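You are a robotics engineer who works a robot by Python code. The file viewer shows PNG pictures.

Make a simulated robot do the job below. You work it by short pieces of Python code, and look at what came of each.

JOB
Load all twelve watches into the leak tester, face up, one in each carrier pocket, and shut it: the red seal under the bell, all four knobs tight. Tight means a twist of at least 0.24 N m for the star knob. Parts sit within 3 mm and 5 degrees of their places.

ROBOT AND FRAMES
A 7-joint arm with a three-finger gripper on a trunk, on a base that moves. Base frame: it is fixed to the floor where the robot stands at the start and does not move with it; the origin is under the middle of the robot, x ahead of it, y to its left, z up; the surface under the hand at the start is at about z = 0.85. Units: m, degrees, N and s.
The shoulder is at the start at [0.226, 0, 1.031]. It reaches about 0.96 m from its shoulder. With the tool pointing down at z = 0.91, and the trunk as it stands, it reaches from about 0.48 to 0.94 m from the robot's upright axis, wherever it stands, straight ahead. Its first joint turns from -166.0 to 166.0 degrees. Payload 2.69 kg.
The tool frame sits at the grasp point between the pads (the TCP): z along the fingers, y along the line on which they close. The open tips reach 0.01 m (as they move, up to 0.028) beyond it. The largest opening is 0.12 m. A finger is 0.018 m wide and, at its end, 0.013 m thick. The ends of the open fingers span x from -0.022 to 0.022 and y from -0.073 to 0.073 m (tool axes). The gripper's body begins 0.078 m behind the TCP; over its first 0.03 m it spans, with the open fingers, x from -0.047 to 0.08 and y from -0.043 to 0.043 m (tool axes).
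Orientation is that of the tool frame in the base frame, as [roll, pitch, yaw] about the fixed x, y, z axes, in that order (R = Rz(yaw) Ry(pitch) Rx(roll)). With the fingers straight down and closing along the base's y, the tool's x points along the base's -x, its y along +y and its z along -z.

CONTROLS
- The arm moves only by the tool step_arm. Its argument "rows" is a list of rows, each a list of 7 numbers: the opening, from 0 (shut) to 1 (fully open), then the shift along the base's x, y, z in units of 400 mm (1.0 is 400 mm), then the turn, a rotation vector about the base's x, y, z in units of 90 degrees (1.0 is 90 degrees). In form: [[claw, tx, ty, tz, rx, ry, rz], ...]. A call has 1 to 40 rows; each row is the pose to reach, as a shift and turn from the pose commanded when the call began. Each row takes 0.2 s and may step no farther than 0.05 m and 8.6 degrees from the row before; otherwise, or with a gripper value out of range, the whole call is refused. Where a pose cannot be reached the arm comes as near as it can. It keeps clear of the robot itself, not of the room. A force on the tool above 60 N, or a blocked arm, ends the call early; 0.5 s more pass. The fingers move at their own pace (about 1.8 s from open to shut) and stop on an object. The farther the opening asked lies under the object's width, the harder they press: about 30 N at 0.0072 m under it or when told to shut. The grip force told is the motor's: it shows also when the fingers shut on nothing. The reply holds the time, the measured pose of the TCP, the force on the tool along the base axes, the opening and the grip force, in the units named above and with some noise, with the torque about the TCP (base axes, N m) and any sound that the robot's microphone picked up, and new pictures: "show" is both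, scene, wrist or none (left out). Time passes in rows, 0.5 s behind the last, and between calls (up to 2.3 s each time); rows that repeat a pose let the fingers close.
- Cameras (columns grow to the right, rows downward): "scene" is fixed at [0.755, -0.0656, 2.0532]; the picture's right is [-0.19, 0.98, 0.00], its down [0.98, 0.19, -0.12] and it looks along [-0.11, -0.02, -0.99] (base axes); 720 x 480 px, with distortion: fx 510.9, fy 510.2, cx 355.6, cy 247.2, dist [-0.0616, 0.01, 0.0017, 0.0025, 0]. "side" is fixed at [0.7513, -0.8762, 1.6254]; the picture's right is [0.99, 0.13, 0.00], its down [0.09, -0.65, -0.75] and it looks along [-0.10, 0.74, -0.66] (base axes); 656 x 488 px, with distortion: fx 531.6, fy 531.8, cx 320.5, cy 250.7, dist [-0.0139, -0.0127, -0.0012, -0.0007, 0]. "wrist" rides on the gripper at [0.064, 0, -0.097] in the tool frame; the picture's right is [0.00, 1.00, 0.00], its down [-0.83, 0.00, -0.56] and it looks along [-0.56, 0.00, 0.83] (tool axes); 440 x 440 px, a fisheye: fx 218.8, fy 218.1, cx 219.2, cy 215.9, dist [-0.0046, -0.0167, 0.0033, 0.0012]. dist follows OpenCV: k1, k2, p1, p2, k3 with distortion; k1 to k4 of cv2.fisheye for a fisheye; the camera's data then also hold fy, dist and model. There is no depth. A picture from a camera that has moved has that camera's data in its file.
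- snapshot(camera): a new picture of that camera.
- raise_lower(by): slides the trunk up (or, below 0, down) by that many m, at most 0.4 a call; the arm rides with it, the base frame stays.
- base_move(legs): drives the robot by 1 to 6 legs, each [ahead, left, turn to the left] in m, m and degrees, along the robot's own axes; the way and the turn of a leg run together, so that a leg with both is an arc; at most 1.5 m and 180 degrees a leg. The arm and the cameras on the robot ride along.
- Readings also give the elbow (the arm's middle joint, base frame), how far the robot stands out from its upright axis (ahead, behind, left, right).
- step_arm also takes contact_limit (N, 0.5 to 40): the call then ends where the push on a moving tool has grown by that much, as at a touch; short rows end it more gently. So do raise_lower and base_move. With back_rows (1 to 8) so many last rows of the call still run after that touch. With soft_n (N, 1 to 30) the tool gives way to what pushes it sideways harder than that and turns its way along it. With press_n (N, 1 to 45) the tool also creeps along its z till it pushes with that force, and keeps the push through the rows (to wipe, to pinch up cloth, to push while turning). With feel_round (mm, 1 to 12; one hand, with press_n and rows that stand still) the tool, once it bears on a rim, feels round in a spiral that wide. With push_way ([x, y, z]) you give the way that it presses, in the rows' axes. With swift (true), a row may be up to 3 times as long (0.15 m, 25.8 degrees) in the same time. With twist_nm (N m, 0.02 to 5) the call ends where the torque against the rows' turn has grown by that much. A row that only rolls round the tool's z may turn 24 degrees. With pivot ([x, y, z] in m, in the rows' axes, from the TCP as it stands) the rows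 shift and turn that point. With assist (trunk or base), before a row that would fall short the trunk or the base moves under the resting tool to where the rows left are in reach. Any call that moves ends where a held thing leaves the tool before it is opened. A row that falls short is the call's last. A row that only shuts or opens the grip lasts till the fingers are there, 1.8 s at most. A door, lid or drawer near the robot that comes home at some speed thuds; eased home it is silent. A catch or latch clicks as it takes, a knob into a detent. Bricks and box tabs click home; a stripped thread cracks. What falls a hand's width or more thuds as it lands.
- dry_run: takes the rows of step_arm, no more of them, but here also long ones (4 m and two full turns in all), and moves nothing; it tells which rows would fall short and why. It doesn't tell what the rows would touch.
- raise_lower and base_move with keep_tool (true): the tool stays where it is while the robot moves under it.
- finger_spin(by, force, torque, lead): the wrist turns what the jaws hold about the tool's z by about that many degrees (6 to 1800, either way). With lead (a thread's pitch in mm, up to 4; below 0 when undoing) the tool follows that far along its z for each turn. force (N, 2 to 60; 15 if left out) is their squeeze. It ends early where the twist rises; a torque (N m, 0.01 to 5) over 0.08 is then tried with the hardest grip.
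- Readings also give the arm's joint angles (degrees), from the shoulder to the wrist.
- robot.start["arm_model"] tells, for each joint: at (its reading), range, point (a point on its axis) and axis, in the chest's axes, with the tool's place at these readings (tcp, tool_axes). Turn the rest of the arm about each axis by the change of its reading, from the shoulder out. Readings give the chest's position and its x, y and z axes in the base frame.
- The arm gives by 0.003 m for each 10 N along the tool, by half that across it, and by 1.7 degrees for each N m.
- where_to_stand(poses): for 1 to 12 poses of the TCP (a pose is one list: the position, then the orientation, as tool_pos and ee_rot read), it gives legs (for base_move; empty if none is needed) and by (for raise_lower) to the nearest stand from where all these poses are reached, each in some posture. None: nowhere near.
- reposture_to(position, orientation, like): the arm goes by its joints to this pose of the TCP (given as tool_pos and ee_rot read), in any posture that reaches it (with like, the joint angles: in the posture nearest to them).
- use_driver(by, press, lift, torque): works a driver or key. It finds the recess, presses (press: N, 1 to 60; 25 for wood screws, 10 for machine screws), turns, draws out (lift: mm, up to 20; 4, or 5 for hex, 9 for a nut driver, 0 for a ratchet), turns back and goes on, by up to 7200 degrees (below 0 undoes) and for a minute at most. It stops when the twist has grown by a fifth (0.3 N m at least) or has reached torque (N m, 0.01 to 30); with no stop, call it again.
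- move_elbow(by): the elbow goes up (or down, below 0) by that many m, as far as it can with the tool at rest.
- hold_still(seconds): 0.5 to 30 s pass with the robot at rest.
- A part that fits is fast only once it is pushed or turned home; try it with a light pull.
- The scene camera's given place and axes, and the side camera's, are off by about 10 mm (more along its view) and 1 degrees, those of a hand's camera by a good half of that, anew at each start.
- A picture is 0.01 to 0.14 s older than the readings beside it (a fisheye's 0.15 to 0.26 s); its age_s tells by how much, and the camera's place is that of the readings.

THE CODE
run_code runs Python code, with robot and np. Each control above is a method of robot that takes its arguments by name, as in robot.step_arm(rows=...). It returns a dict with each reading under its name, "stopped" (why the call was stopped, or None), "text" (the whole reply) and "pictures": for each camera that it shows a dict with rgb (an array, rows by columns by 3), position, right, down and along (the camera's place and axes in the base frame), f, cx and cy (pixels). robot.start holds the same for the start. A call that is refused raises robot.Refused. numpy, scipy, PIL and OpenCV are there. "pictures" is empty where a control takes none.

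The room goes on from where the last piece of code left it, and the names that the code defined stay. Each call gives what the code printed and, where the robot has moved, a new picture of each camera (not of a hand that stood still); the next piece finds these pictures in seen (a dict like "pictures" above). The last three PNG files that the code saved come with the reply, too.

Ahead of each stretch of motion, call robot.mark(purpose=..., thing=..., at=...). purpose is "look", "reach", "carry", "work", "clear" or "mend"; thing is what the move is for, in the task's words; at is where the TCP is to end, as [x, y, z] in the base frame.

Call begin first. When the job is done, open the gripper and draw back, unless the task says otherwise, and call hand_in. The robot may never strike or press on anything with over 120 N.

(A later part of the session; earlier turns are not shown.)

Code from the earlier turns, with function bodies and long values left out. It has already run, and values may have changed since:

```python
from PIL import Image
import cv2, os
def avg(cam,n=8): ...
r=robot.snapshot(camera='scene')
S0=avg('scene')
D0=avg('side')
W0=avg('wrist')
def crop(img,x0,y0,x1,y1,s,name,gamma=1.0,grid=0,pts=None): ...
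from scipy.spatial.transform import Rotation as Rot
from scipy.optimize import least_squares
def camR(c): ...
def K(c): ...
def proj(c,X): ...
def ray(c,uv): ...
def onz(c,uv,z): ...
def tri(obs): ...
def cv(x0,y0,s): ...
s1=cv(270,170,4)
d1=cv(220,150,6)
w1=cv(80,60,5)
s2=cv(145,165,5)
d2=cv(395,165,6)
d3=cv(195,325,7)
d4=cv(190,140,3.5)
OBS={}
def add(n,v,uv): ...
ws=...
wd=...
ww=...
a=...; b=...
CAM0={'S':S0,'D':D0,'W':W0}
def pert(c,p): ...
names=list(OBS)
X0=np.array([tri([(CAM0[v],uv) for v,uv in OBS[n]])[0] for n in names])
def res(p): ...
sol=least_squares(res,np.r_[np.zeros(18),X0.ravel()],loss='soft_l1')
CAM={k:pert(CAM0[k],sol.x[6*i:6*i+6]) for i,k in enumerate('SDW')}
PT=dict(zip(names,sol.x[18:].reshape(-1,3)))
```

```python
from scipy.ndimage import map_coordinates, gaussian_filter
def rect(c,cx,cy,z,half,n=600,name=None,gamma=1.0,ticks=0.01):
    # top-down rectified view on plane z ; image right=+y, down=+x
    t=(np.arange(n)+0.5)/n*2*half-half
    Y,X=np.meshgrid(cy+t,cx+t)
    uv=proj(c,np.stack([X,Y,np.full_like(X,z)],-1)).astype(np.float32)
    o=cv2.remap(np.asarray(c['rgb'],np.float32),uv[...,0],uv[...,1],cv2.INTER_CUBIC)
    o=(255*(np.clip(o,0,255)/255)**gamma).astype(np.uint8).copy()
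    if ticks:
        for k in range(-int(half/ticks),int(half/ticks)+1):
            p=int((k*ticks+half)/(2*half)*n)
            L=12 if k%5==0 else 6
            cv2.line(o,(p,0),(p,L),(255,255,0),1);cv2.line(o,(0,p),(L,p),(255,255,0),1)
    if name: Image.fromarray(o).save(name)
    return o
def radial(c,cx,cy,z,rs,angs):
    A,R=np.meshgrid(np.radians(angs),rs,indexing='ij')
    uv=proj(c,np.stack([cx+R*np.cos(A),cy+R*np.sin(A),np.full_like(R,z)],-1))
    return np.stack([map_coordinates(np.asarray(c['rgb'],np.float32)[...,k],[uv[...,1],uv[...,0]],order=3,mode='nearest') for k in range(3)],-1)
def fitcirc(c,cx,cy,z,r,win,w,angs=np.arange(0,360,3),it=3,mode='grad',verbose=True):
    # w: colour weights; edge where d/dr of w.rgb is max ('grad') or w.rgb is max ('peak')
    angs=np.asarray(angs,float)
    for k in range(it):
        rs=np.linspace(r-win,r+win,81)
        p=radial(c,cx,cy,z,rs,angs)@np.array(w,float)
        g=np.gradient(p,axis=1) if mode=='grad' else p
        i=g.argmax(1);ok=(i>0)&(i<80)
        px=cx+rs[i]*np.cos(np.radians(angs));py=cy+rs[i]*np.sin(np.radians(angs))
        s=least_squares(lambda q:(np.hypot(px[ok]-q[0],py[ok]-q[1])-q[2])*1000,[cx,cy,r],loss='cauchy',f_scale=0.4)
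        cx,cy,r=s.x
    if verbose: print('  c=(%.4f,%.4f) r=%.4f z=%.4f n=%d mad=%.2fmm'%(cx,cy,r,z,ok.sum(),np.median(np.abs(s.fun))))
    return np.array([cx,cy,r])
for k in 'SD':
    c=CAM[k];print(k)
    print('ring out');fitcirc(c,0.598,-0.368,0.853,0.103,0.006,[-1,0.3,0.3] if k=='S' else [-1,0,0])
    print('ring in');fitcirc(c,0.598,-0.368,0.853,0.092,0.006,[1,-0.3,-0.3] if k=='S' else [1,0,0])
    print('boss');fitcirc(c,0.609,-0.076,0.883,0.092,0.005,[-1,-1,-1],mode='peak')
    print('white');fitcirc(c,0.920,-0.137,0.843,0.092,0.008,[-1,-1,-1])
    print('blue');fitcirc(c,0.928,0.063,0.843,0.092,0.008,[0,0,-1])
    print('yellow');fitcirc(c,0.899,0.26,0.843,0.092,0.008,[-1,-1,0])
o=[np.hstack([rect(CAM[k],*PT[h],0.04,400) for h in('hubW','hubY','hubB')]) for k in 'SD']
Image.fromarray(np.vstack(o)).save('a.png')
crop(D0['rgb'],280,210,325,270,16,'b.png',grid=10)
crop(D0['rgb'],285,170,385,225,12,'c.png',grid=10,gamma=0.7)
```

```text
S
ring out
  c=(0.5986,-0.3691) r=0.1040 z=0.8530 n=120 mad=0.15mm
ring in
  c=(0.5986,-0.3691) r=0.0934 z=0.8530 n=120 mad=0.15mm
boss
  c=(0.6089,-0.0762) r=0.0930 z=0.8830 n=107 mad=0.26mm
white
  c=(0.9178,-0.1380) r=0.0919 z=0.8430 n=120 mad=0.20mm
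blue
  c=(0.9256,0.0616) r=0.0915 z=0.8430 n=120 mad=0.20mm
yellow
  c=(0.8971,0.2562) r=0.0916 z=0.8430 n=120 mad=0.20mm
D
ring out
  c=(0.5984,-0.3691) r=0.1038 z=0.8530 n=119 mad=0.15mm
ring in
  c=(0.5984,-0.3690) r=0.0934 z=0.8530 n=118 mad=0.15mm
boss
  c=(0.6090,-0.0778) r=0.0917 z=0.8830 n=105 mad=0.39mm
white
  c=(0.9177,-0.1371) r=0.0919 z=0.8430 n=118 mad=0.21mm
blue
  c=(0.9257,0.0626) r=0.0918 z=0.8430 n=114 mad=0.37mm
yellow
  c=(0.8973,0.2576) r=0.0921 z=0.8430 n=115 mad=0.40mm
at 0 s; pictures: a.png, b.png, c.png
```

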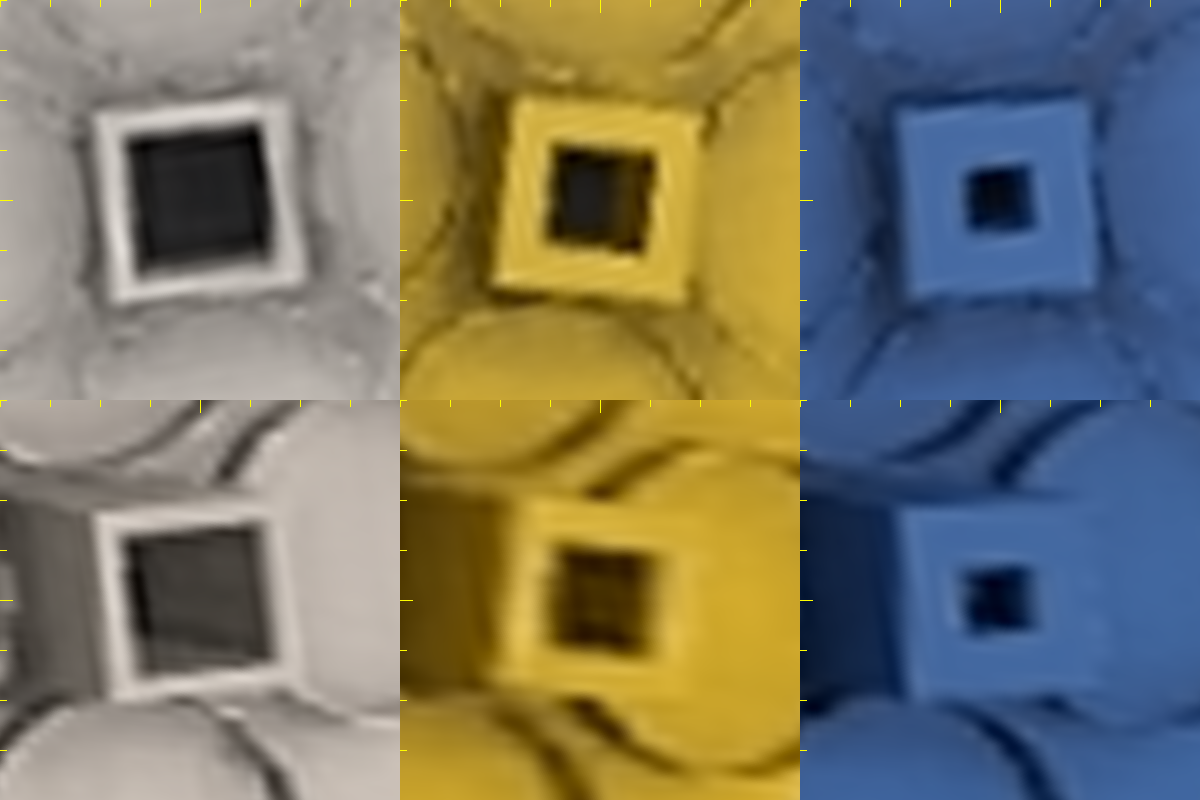

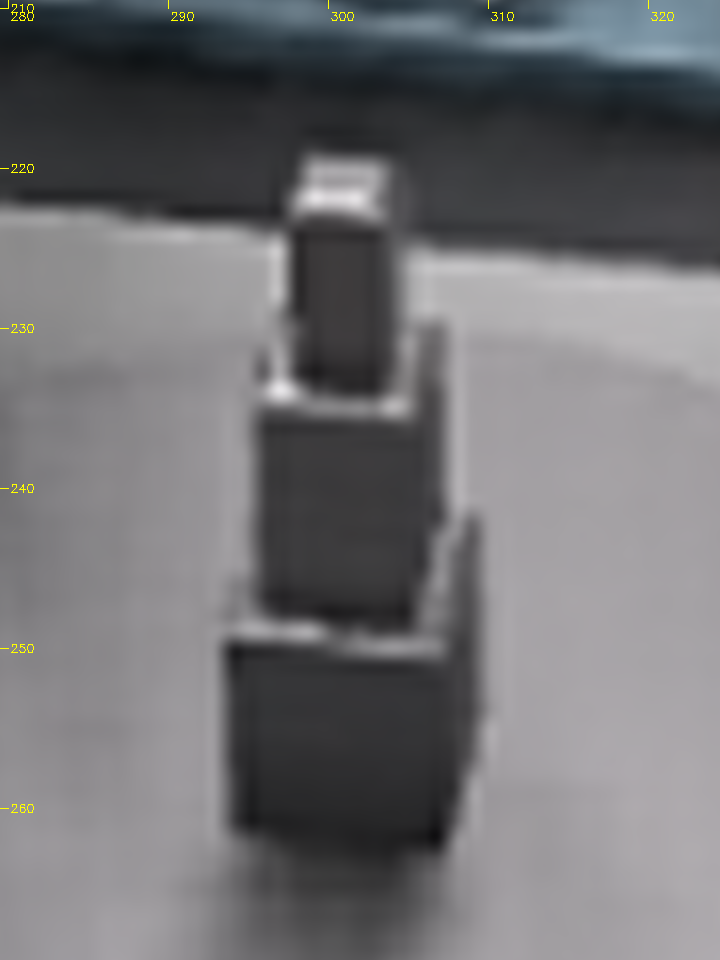

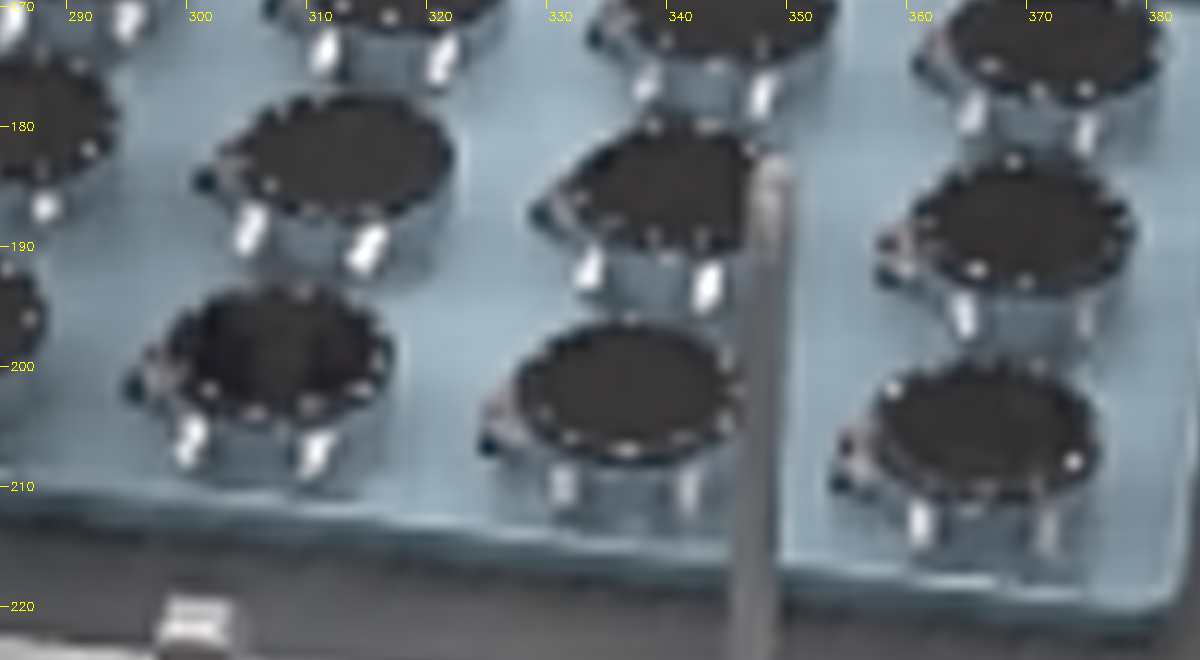

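```python
R0=np.diag([-1.,1,-1])
def Rtool(yaw): return Rot.from_euler('z',yaw,degrees=True).as_matrix()@R0
def Rread(r): return Rot.from_euler('xyz',r['ee_rot'],degrees=True).as_matrix()
st=robot.start
Rt=Rread(st);pt=np.array(st['tool_pos'])
HC0=dict(W0); HC0['position']=Rt.T@(W0['position']-pt)
for k in('right','down','along'): HC0[k]=Rt.T@W0[k]
print(HC0['position'],HC0['right'],HC0['down'],HC0['along'],st['tool_pos'],st['ee_rot'])
tips=np.array([[0.009,-0.06,0.01],[-0.009,-0.06,0.01],[0.022,0.06,0.01],[0.004,0.06,0.01],[-0.004,0.06,0.01],[-0.022,0.06,0.01]])
uv=proj(HC0,tips);print(uv)
crop(W0['rgb'],30,170,140,320,7,'a.png',grid=10,gamma=0.6,pts=uv)
crop(W0['rgb'],295,150,410,320,7,'b.png',grid=10,gamma=0.6,pts=uv)
crop(D0['rgb'],260,0,350,160,7,'c.png',grid=10,gamma=0.7)
def dry(p,yaw,g=1):
    d=(np.array(p)-pt)/0.4
    r=robot.dry_run(rows=[[g,*d,0,0,yaw/90]]);return r['text']
for n,p,y in [('ring',(0.616,-0.466,0.875),10),('white',(0.9175,-0.138,0.875),6),('blue',(0.9255,0.062,0.875),2),('yellow',(0.897,0.256,0.875),-5),('bell',(0.8675,-0.384,1.01),-8),('bell up',(0.8675,-0.384,1.1),-8),('bell top',(0.609,-0.076,1.22),0),('w00',(0.511,0.167,0.875),0),('knob',(0.526,0.007,1.06),0)]:
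    print(n,dry(p,y))
```

```text
[ 0.0646 -0.0011 -0.0943] [ 0.0056  1.     -0.0007] [-0.8316  0.0042 -0.5554] [-0.5554  0.0038  0.8316] [0.5578, 0.2755, 1.0011] [180.0, 0.0, -180.0]
[[117.3481 195.4522]
 [123.9019 220.7416]
 [327.6982 176.3203]
 [320.8996 203.7455]
 [317.8172 214.8904]
 [310.9695 237.5783]]
ring every row is in reach
white every row is in reach
blue every row is in reach
yellow every row is in reach
bell would fall short: row 1 (row 1: the arm is stretched; short by 0.07 m and 1.0 degrees; no clear posture reaches the last pose from here; it does with the base 0.2 m ahead and 0.0 to the left; it does with the tool turned by [-4.0, -30.0, 0.0] degrees about the base axes; with assist the robot looks for a place from which the rows are in reach)
bell up would fall short: row 1 (row 1: joint 6 at its end (1 is at the shoulder); short by 0.106 m and 1.0 degrees; no clear posture reaches the last pose from here; it does with the base 0.2 m ahead and 0.0 to the left; with assist the robot looks for a place from which the rows are in reach)
bell top would fall short: row 1 (row 1: joint 2, 6 at its end (1 is at the shoulder); short by 0.056 m and 0.0 degrees; no clear posture reaches the last pose from here; it does with the tool turned by [-15.0, 0.0, 0.0] degrees about the base axes; with assist the robot looks for a place from which the rows are in reach)
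w00 every row is in reach
knob every row is in reach
at 0 s; pictures: scene, wrist, side, a.png, b.png, c.png
```

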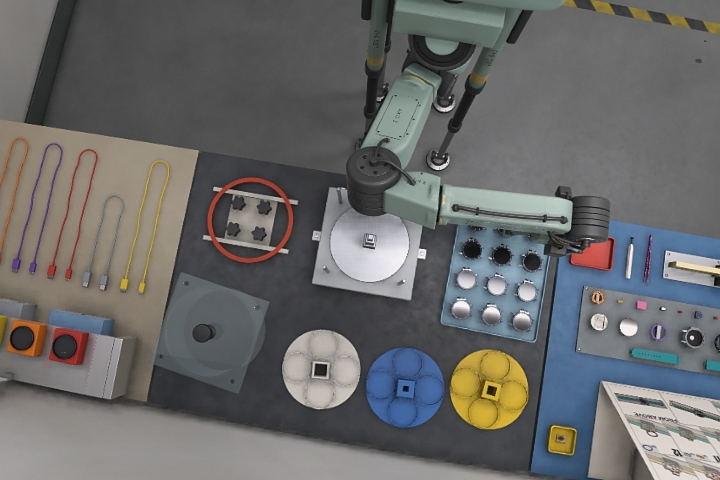

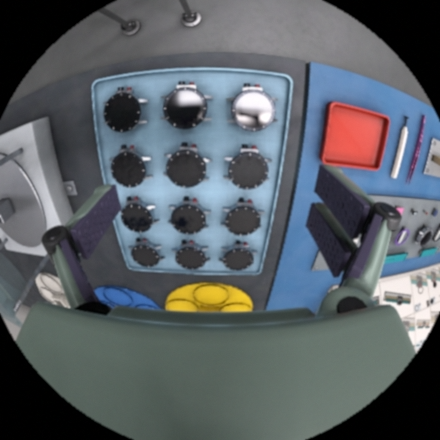

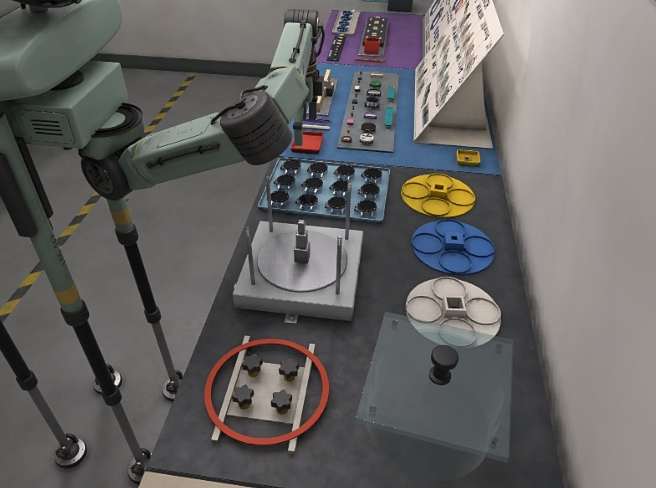

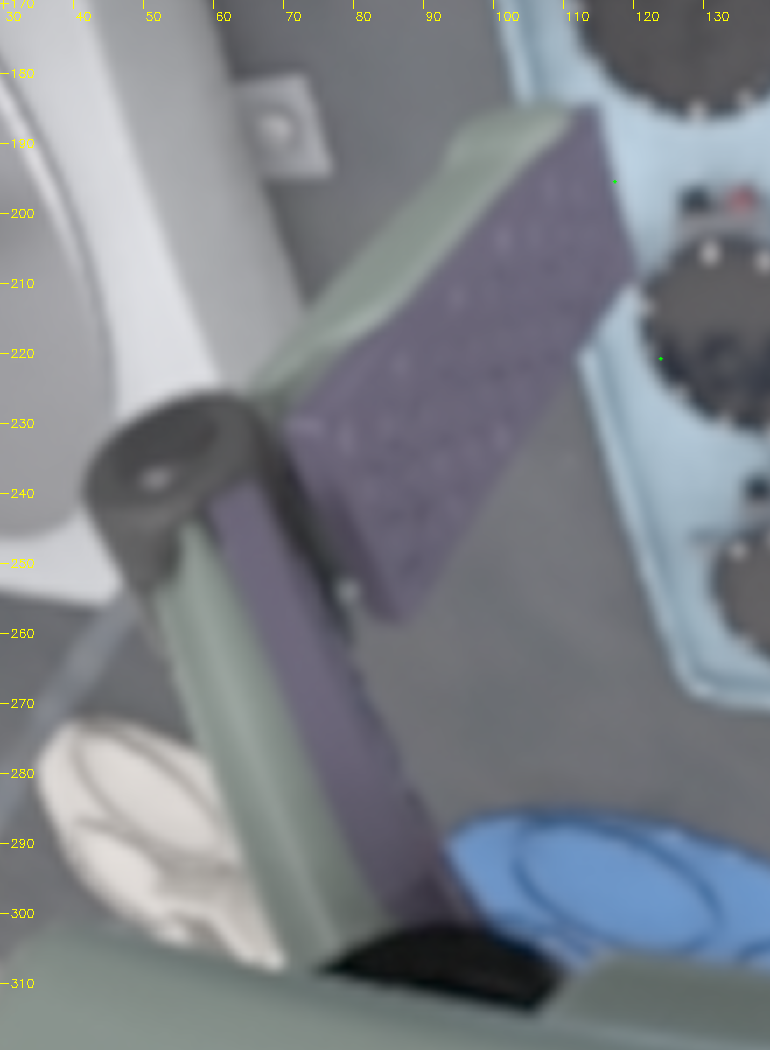

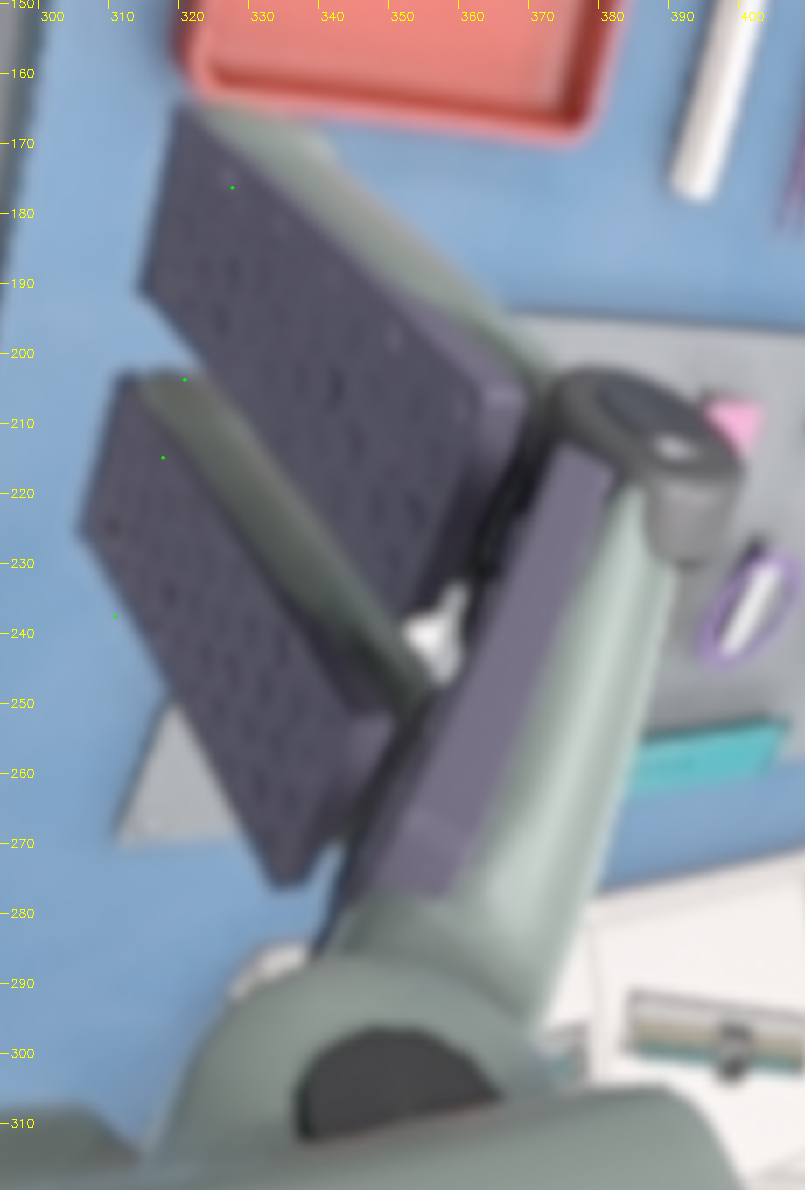

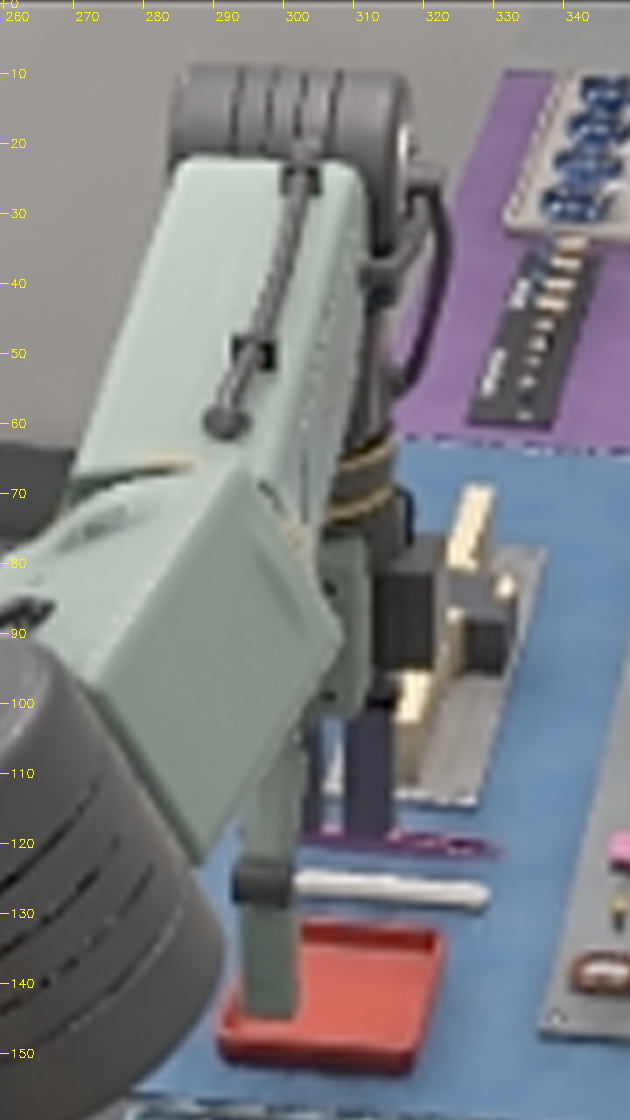

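```python
wl=cv(30,170,7);wr=cv(295,150,7);dt=cv(260,0,7)
TIPUV=np.array([wl(597,105),wl(638,278),wr(177,102),wr(137,288),wr(117,373),wr(77,531)])
def toolpose(r): return np.array(r['tool_pos'],float),Rread(r)
def wcam(HC,p,R,rgb=None):
    c=dict(HC);c['position']=p+R@HC['position']
    for k in('right','down','along'): c[k]=R@HC[k]
    if rgb is not None: c['rgb']=rgb
    return c
VIEWS={'W':dict(p=pt.copy(),R=Rt.copy(),rgb=W0['rgb'])}
FIX=[('D',pt+Rt@np.array(q),dt(*u)) for q,u in [((0.009,-0.073,0.01),(245,1018)),((-0.009,-0.073,0.01),(297,1018)),((-0.004,0.06,0.01),(347,835)),((-0.022,0.06,0.01),(395,835))]]
GROUPS=[[n for n in OBS if n[0]=='w']]+[[n for n in OBS if n.startswith(g)] for g in ('c','st','sb','k','r','hub')]
BA={'x':np.zeros(18)}
def bundle(verbose=True,tipsig=0.8):
    global CAM,PT,HC
    names=[n for n in OBS if len(OBS[n])>=2];vs=list(VIEWS);idx={n:i for i,n in enumerate(names)}
    def cams(p):
        C={'S':pert(S0,p[:6]),'D':pert(D0,p[6:12])};H=pert(HC0,p[12:18])
        for i,v in enumerate(vs):
            q=p[18+6*i:24+6*i];V=VIEWS[v]
            C[v]=wcam(H,V['p']+q[:3],Rot.from_rotvec(q[3:]).as_matrix()@V['R'],V['rgb'])
        return C,H
    m=18+6*len(vs);p0=np.r_[BA['x'],np.zeros(6*len(vs))]
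    C,H=cams(p0)
    X0=np.array([tri([(C[v],uv) for v,uv in OBS[n]])[0] for n in names])
    byv={}
    for n in names:
        for v,uv in OBS[n]: byv.setdefault(v,[]).append((idx[n],uv))
    byv={v:(np.array([a for a,b in l]),np.array([b for a,b in l])) for v,l in byv.items()}
    def res(p):
        C,H=cams(p);X=p[m:].reshape(-1,3);r=[]
        for v,(ii,uv) in byv.items(): r.append(((proj(C[v],X[ii])-uv)/(0.3 if v in'SD' else 0.5)).ravel())
        for v,x,uv in FIX: r.append((proj(C[v],x)-uv)/0.6)
        r.append(((proj(H,tips)-TIPUV)/tipsig).ravel())
        for i,(sp,sr) in enumerate([(0.008,0.012),(0.008,0.012),(0.004,0.007)]): r+=[p[6*i:6*i+3]/sp,p[6*i+3:6*i+6]/sr]
        q=p[18:m].reshape(-1,6); r+=[(q[:,:3]/0.0004).ravel(),(q[:,3:]/0.0015).ravel()]
        for g in GROUPS:
            z=np.array([X[idx[n],2] for n in g if n in idx]); r.append((z-z.mean())/0.0003)
        return np.concatenate(r)
    s=least_squares(res,np.r_[p0,X0.ravel()],loss='soft_l1',x_scale=0.001)
    BA['x']=s.x[:18];CAM,HC=cams(s.x);PT=dict(zip(names,s.x[m:].reshape(-1,3)))
    cov=np.linalg.inv(s.jac.T@s.jac);sd=np.sqrt(np.diag(cov))
    print(s.x[:m].reshape(-1,6));print('tipres',np.round(proj(HC,tips)-TIPUV,1).ravel(),'fix',[np.round(proj(CAM[v],x)-uv,1) for v,x,uv in FIX])
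    if verbose:
        for i,n in enumerate(names):
            if verbose is True or any(n.startswith(q) for q in verbose): print(n,PT[n],np.round(sd[m+3*i:m+3*i+3]*1000,1),' '.join('%s(%.1f,%.1f)'%(v,*(proj(CAM[v],PT[n])-uv)) for v,uv in OBS[n]))
bundle()
AM=st['arm_model'];q0=np.array(AM['at']);AP=np.array(AM['point']);AX=np.array(AM['axis']);AX/=np.linalg.norm(AX,axis=1,keepdims=True)
chest=np.array(st['chest position'])
def fk(q,chest=chest):
    R=np.eye(3);t=np.zeros(3);pts=[]
    for i in range(7):
        pts.append(R@AP[i]+t)
        Ri=Rot.from_rotvec(AX[i]*np.radians(q[i]-q0[i])).as_matrix()
        t=t+R@(AP[i]-Ri@AP[i]);R=R@Ri
    return R@np.array(AM['tcp'])+t+chest,R@np.array(AM['tool_axes']).T,np.array(pts)+chest
print(fk(q0))
```

```text
[[-0.0003 -0.003   0.0048 -0.007  -0.0059 -0.0195]
 [ 0.0004  0.0149 -0.012   0.0046 -0.0114  0.004 ]
 [-0.0047  0.0029 -0.0064 -0.0041  0.0007  0.0024]
 [-0.0003 -0.      0.0001 -0.      0.0002  0.    ]]
tipres [ 0.2 -0.3  0.5  0.3 -0.1 -0.3 -0.2  0.7  0.  -0.1 -0.2  0.6] fix [array([-0.5, -0.3]), array([-0.2,  0.4]), array([-0.5, -0.5]), array([-0.2,  0. ])]
c-- [ 0.4976 -0.1849  0.8879] [2.  3.  1.9] S(0.1,-0.1) D(0.1,0.1)
c+- [ 0.7266 -0.1848  0.8879] [2.2 3.1 1.9] S(0.1,0.4) D(-0.3,0.1)
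c++ [0.7258 0.0436 0.8877] [1.7 2.1 2. ] S(-0.2,0.1) D(-0.1,-0.7)
st-- [ 0.5287 -0.1514  1.026 ] [1.9 2.8 1.7] S(-0.0,0.3) D(-0.2,-0.1)
st+- [ 0.6926 -0.1528  1.0259] [2.  2.9 1.7] S(-0.1,-0.2) D(0.2,-0.1)
st++ [0.6933 0.0117 1.0261] [1.5 2.1 1.7] S(0.1,-0.0) D(0.0,0.3)
sb-- [ 0.5289 -0.1525  0.8875] [1.9 2.8 1.8] S(-0.1,-0.4) D(0.2,-0.0)
sb+- [ 0.6933 -0.1532  0.8876] [2.  2.9 1.8] S(0.1,0.2) D(-0.1,0.2)
sb++ [0.6941 0.0113 0.8875] [1.6 2.1 1.8] S(-0.1,-0.2) D(0.2,-0.1)
post [ 0.611  -0.071   0.9875] [1.5 2.4 1.7] S(-0.0,0.1) D(-0.1,-0.0)
tab- [ 0.611  -0.1986  0.8545] [2.  3.1 2.2] S(0.0,-0.1) D(0.1,0.0)
w00 [0.5154 0.1712 0.8672] [0.9 1.1 1.4] D(-0.0,0.0) W(0.0,-0.0)
w01 [0.5178 0.2426 0.8672] [0.8 0.9 1.4] D(0.2,0.0) W(-0.0,-0.2)
w02 [0.52   0.3134 0.8672] [0.8 1.  1.4] D(0.1,0.0) W(0.0,-0.1)
w10 [0.5855 0.1688 0.8672] [1.  1.2 1.4] S(-0.0,0.4) D(-0.0,-0.2) W(-0.2,-0.3)
w11 [0.5876 0.2403 0.8672] [0.9 1.  1.4] S(-0.0,0.3) D(-0.4,-0.2) W(-0.1,0.0)
w12 [0.5902 0.3116 0.8672] [0.9 1.  1.4] S(0.0,-0.0) D(0.0,-0.1) W(-0.1,-0.0)
w20 [0.6562 0.1663 0.8671] [1.2 1.3 1.4] S(0.1,-0.1) D(0.1,-0.1) W(-0.3,-0.0)
w21 [0.6583 0.2381 0.8673] [1.1 1.1 1.4] S(-0.1,-0.1) D(0.1,0.1) W(0.2,-0.2)
w22 [0.661  0.3098 0.8672] [1.2 1.2 1.4] S(0.1,-0.1) D(0.0,0.1) W(-0.1,0.1)
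w30 [0.7278 0.1641 0.8672] [1.5 1.4 1.4] S(-0.1,-0.0) D(0.0,0.0) W(0.2,-0.1)
w31 [0.7301 0.2357 0.8672] [1.5 1.3 1.4] S(0.1,-0.1) D(-0.1,0.4) W(0.2,0.5)
w32 [0.7317 0.3078 0.8672] [1.5 1.3 1.4] S(-0.1,-0.0) D(-0.0,0.0) W(0.2,0.1)
hubW [ 0.917  -0.1325  0.8746] [2.9 3.1 1.9] S(-0.1,-0.1) D(0.1,-0.2)
hubB [0.9253 0.0653 0.8747] [2.7 2.2 1.9] S(0.1,-0.0) D(0.0,0.1)
hubY [0.8976 0.258  0.8747] [2.5 1.8 1.8] S(0.1,-0.0) D(0.0,0.2)
k-- [ 0.5688 -0.3924  0.8819] [2.6 4.3 2.1] S(0.2,-0.1) D(0.1,0.1)
k-+ [ 0.5689 -0.329   0.8818] [2.4 3.9 2.1] S(-0.0,-0.2) D(0.1,0.0)
k+- [ 0.6316 -0.392   0.8818] [2.6 4.3 2.1] S(-0.1,-0.1) D(0.1,-0.1)
k++ [ 0.6321 -0.3293  0.8818] [2.4 3.9 2.1] S(-0.0,-0.1) D(0.1,-0.0)
r-- [ 0.5405 -0.465   0.8574] [2.9 4.8 2.2] S(0.1,0.2) D(-0.1,0.1)
r-+ [ 0.5401 -0.2559  0.8573] [2.2 3.5 2.2] S(-0.1,0.1) D(-0.0,-0.1)
r+- [ 0.6603 -0.4653  0.8573] [2.9 4.8 2.2] S(0.0,0.1) D(-0.1,0.0)
r++ [ 0.6607 -0.2565  0.8573] [2.2 3.5 2.2] S(-0.1,-0.1) D(0.1,-0.1)
bk [ 0.8667 -0.3772  1.0142] [3.2 4.4 2.3] S(0.0,-0.2) D(0.1,0.0)
b-- [ 0.7521 -0.4616  0.9707] [3.1 4.8 2.3] S(-0.0,0.1) D(-0.1,-0.0)
b-+ [ 0.7817 -0.2599  0.9641] [2.5 3.6 2.1] S(0.0,-0.1) D(0.0,0.0)
b++ [ 0.9838 -0.29    0.9647] [3.6 4.1 2.3] S(-0.1,0.5) D(-0.3,-0.0)
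b+- [ 0.9533 -0.4926  0.9679] [3.8 5.3 2.5] S(-0.0,0.0) D(-0.0,-0.0)
(array([0.557 , 0.2752, 0.9998]), array([[-1.    , -0.0002, -0.0003],
       [-0.0002,  1.    , -0.0002],
       [ 0.0003, -0.0002, -1.    ]]), array([[ 0.2256,  0.0003,  1.1316],
       [ 0.2256,  0.0003,  1.0316],
       [ 0.3179, -0.0346,  1.0755],
       [ 0.5418, -0.0828,  1.1863],
       [ 0.568 ,  0.0317,  1.213 ],
       [ 0.5571,  0.2752,  1.2352],
       [ 0.557 ,  0.2752,  1.1652]]))
at 0 s; pictures: none, as the robot has not moved
```

```python
from scipy.spatial.transform import Slerp
CMD=dict(p=np.array([0.557,0.2752,1.0]),R=R0.copy(),g=0.12)
CMD['p']=pt.copy()
LOG=[]
def plan(wps,vmax=0.045,acc=0.014,wmax=7.5,blend=0.04,vend=None):
    # wps: list of (p,R or yaw or None,gap or None[,blend]); returns list of (p,R,g)
    P=[CMD['p']];Rs=[CMD['R']];G=[CMD['g']];B=[0]
    for w in wps:
        P.append(np.array(w[0],float));r=w[1] if len(w)>1 else None
        Rs.append(Rs[-1] if r is None else (Rtool(r) if np.isscalar(r) else r))
        G.append(G[-1] if len(w)<3 or w[2] is None else w[2]);B.append(w[3] if len(w)>3 else blend)
    n=len(P);P=np.array(P);k=vmax/np.radians(wmax)
    L=[max(np.linalg.norm(P[i+1]-P[i]),k*Rot.from_matrix(Rs[i+1]@Rs[i].T).magnitude(),1e-5) for i in range(n-1)]
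    RV=np.array([Rot.from_matrix(r@Rs[0].T).as_rotvec() for r in Rs])
    Z=np.c_[P,RV,G];D=[Z[0]]
    for i in range(1,n-1):
        b=min(B[i],L[i-1]*(0.5 if i>1 else 0.8),L[i]*(0.5 if i<n-2 else 0.8))
        a=Z[i]+(Z[i-1]-Z[i])*b/L[i-1];c=Z[i]+(Z[i+1]-Z[i])*b/L[i]
        for t in np.linspace(0,1,21): D.append((1-t)**2*a+2*t*(1-t)*Z[i]+t*t*c)
    D.append(Z[-1]);D=np.array(D);dd=np.diff(D,axis=0)
    s=np.r_[0,np.cumsum(np.maximum(np.maximum(np.linalg.norm(dd[:,:3],axis=1),k*np.linalg.norm(dd[:,3:6],axis=1)),1e-9))]
    N=1;ae=acc if vend is None else vend
    while True:
        i=np.arange(N);v=np.minimum(np.minimum(acc*(i+0.6),ae*(N-i-0.4)),vmax)
        if v.sum()>=s[-1]: break
        N+=1
    u=np.cumsum(v)/v.sum()*s[-1]
    O=np.array([np.interp(u,s,D[:,j]) for j in range(7)]).T
    return [(o[:3],Rot.from_rotvec(o[3:6]).as_matrix()@Rs[0],o[6]) for o in O]
def torows(path):
    return [[float(np.clip(g/0.12,0,1)),*map(float,(p-CMD['p'])/0.4),*map(float,Rot.from_matrix(R@CMD['R'].T).as_rotvec()/(np.pi/2))] for p,R,g in path]
def brief(r):
    print('t=%.1f'%r['clock'],'pos',r['tool_pos'],'rot',r['ee_rot'],'F',r['force'],'T',r['torque'],'gap',r['finger_gap'],'gf',r['grasp_force'],'elbow',r['elbow'],'q',r['joint angles'],'chest',r['chest position'],'STOP' if r['stopped'] else '',r['stopped'] or '')
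    known=('clock','tool_pos','ee_rot','force:','torque:','finger_gap','grasp_force','joint angles','elbow','trunk travel','robot x','stands out','chest')
    for l in r['text'].split('\n'):
        if not l.startswith(known): print('   |',l)
def run(path,hold=0,**kw):
    global LAST
    path=list(path)+[path[-1]]*hold
    r=robot.step_arm(rows=torows(path),**kw);LAST=r;LOG.append({k:v for k,v in r.items() if k!='pictures'})
    if r['stopped']:
        CMD['p']=np.array(r['tool_pos'],float);CMD['R']=path[-1][1] if Rot.from_matrix(path[-1][1]@CMD['R'].T).magnitude()<1e-3 else Rread(r);CMD['g']=path[-1][2]
    else: CMD['p'],CMD['R'],CMD['g']=path[-1][0].copy(),path[-1][1].copy(),path[-1][2]
    brief(r);print('   err mm',np.round((np.array(r['tool_pos'])-CMD['p'])*1000,1),'rows',len(path))
    return r
def check(path):
    t=robot.dry_run(rows=torows(path))['text'];print(len(path),t);return 'every row' in t
def grab(name,n=4):
    w=avg('wrist',n);p,R=toolpose(LAST)
    # the pose that goes with the picture's own camera data
    Rc=camR(w)@camR(HC0).T;pc=w['position']-Rc@HC0['position']
    VIEWS[name]=dict(p=p,R=R,rgb=w['rgb'],pc=pc,Rc=Rc,gap=LAST['finger_gap'])
    CAM[name]=wcam(HC,p,R,w['rgb'])
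    print(name,'cam-derived minus read mm',np.round((pc-p)*1000,2),np.round(Rot.from_matrix(Rc@R.T).as_rotvec(degrees=True),2))
    return CAM[name]
def fixed(k,n=4):
    c=dict(CAM[k]);c['rgb']=avg({'S':'scene','D':'side'}[k],n)['rgb'];return c
rc=fitcirc(CAM['S'],0.600,-0.361,0.861,0.103,0.006,[-1,0.3,0.3])
psi=10;ty=Rtool(psi)[:,1]
pre=np.r_[rc[:2],0.945]-0.098*ty;print(pre)
path=plan([((0.565,0.16,1.09),0,0.1,0.08),((0.61,-0.33,1.09),8,0.05,0.1),(pre+[0,0,0.05],psi,0.04),(pre,psi,0.04)])
if check(path):
    robot.mark(purpose='reach',thing='red seal',at=list(pre))
    run(path)
```

```text
c=(0.6005,-0.3611) r=0.1030 z=0.8610 n=120 mad=0.15mm
[ 0.6175 -0.4576  0.945 ]
22 every row is in reach
t=4.8 pos [0.616, -0.4574, 0.9437] rot [-180.0, 0.0, -170.1] F [0.1, -0.7, -0.1] T [0.0, -0.03, 0.01] gap 0.0407 gf 0.1 elbow [0.2778, -0.3506, 1.1017] q [86.8, 101.1, -81.4, 73.0, 98.2, -101.4, -22.0] chest [0.1262, 0.001, 1.0291]  
   | joints allow a turn about the tool's z of: [190.0, -150.0]
   err mm [-1.5  0.2 -1.3] rows 22
at 5 s; pictures: scene, wrist, side
```

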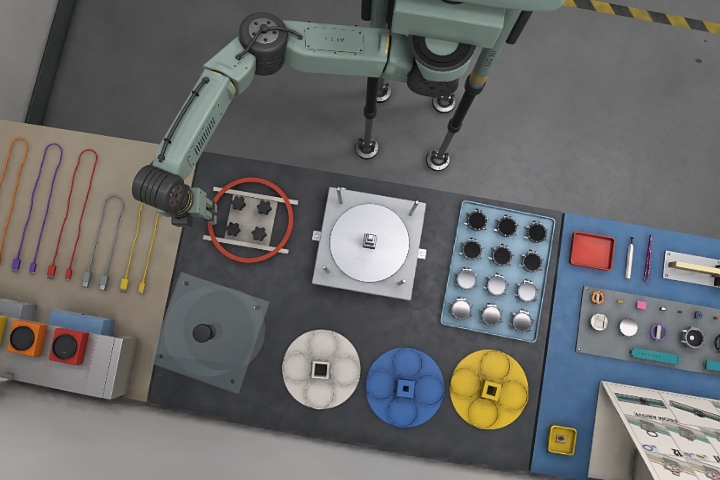

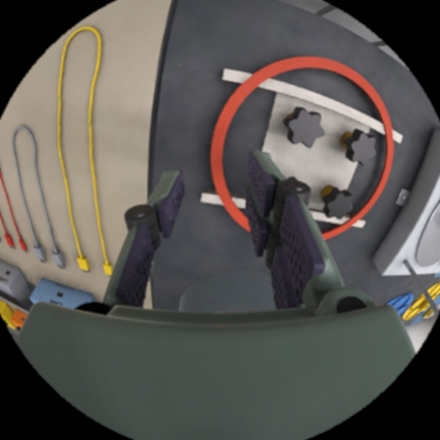

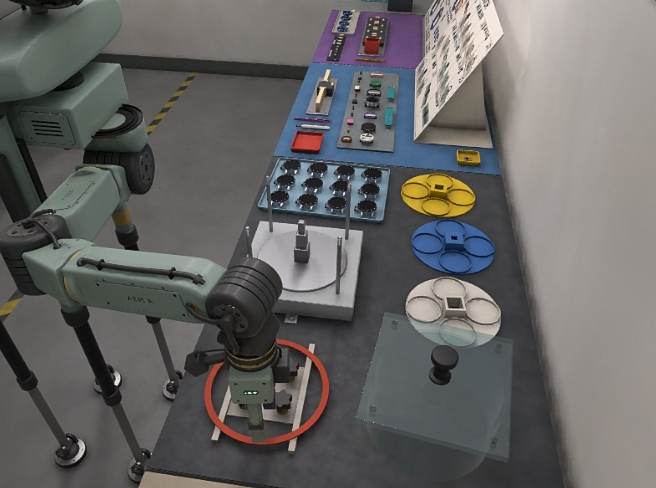

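```python
W1=grab('W1');S1=fixed('S');D1=fixed('D')
ks=['k--','k-+','k+-','k++','r--','r-+','r+-','r++','tab-','c+-']
crop(W1['rgb'],190,45,420,290,5,'a.png',grid=20,gamma=0.8,pts=proj(W1,np.array([PT[k] for k in ks])))
crop(W1['rgb'],115,140,325,320,6,'b.png',grid=10,gamma=0.6)
crop(D1['rgb'],175,320,335,460,7,'c.png',grid=10,gamma=0.7)
```

```text
W1 cam-derived minus read mm [0.79 0.09 2.24] [-0.08  0.04 -0.06]
at 5 s; pictures: a.png, b.png, c.png
```

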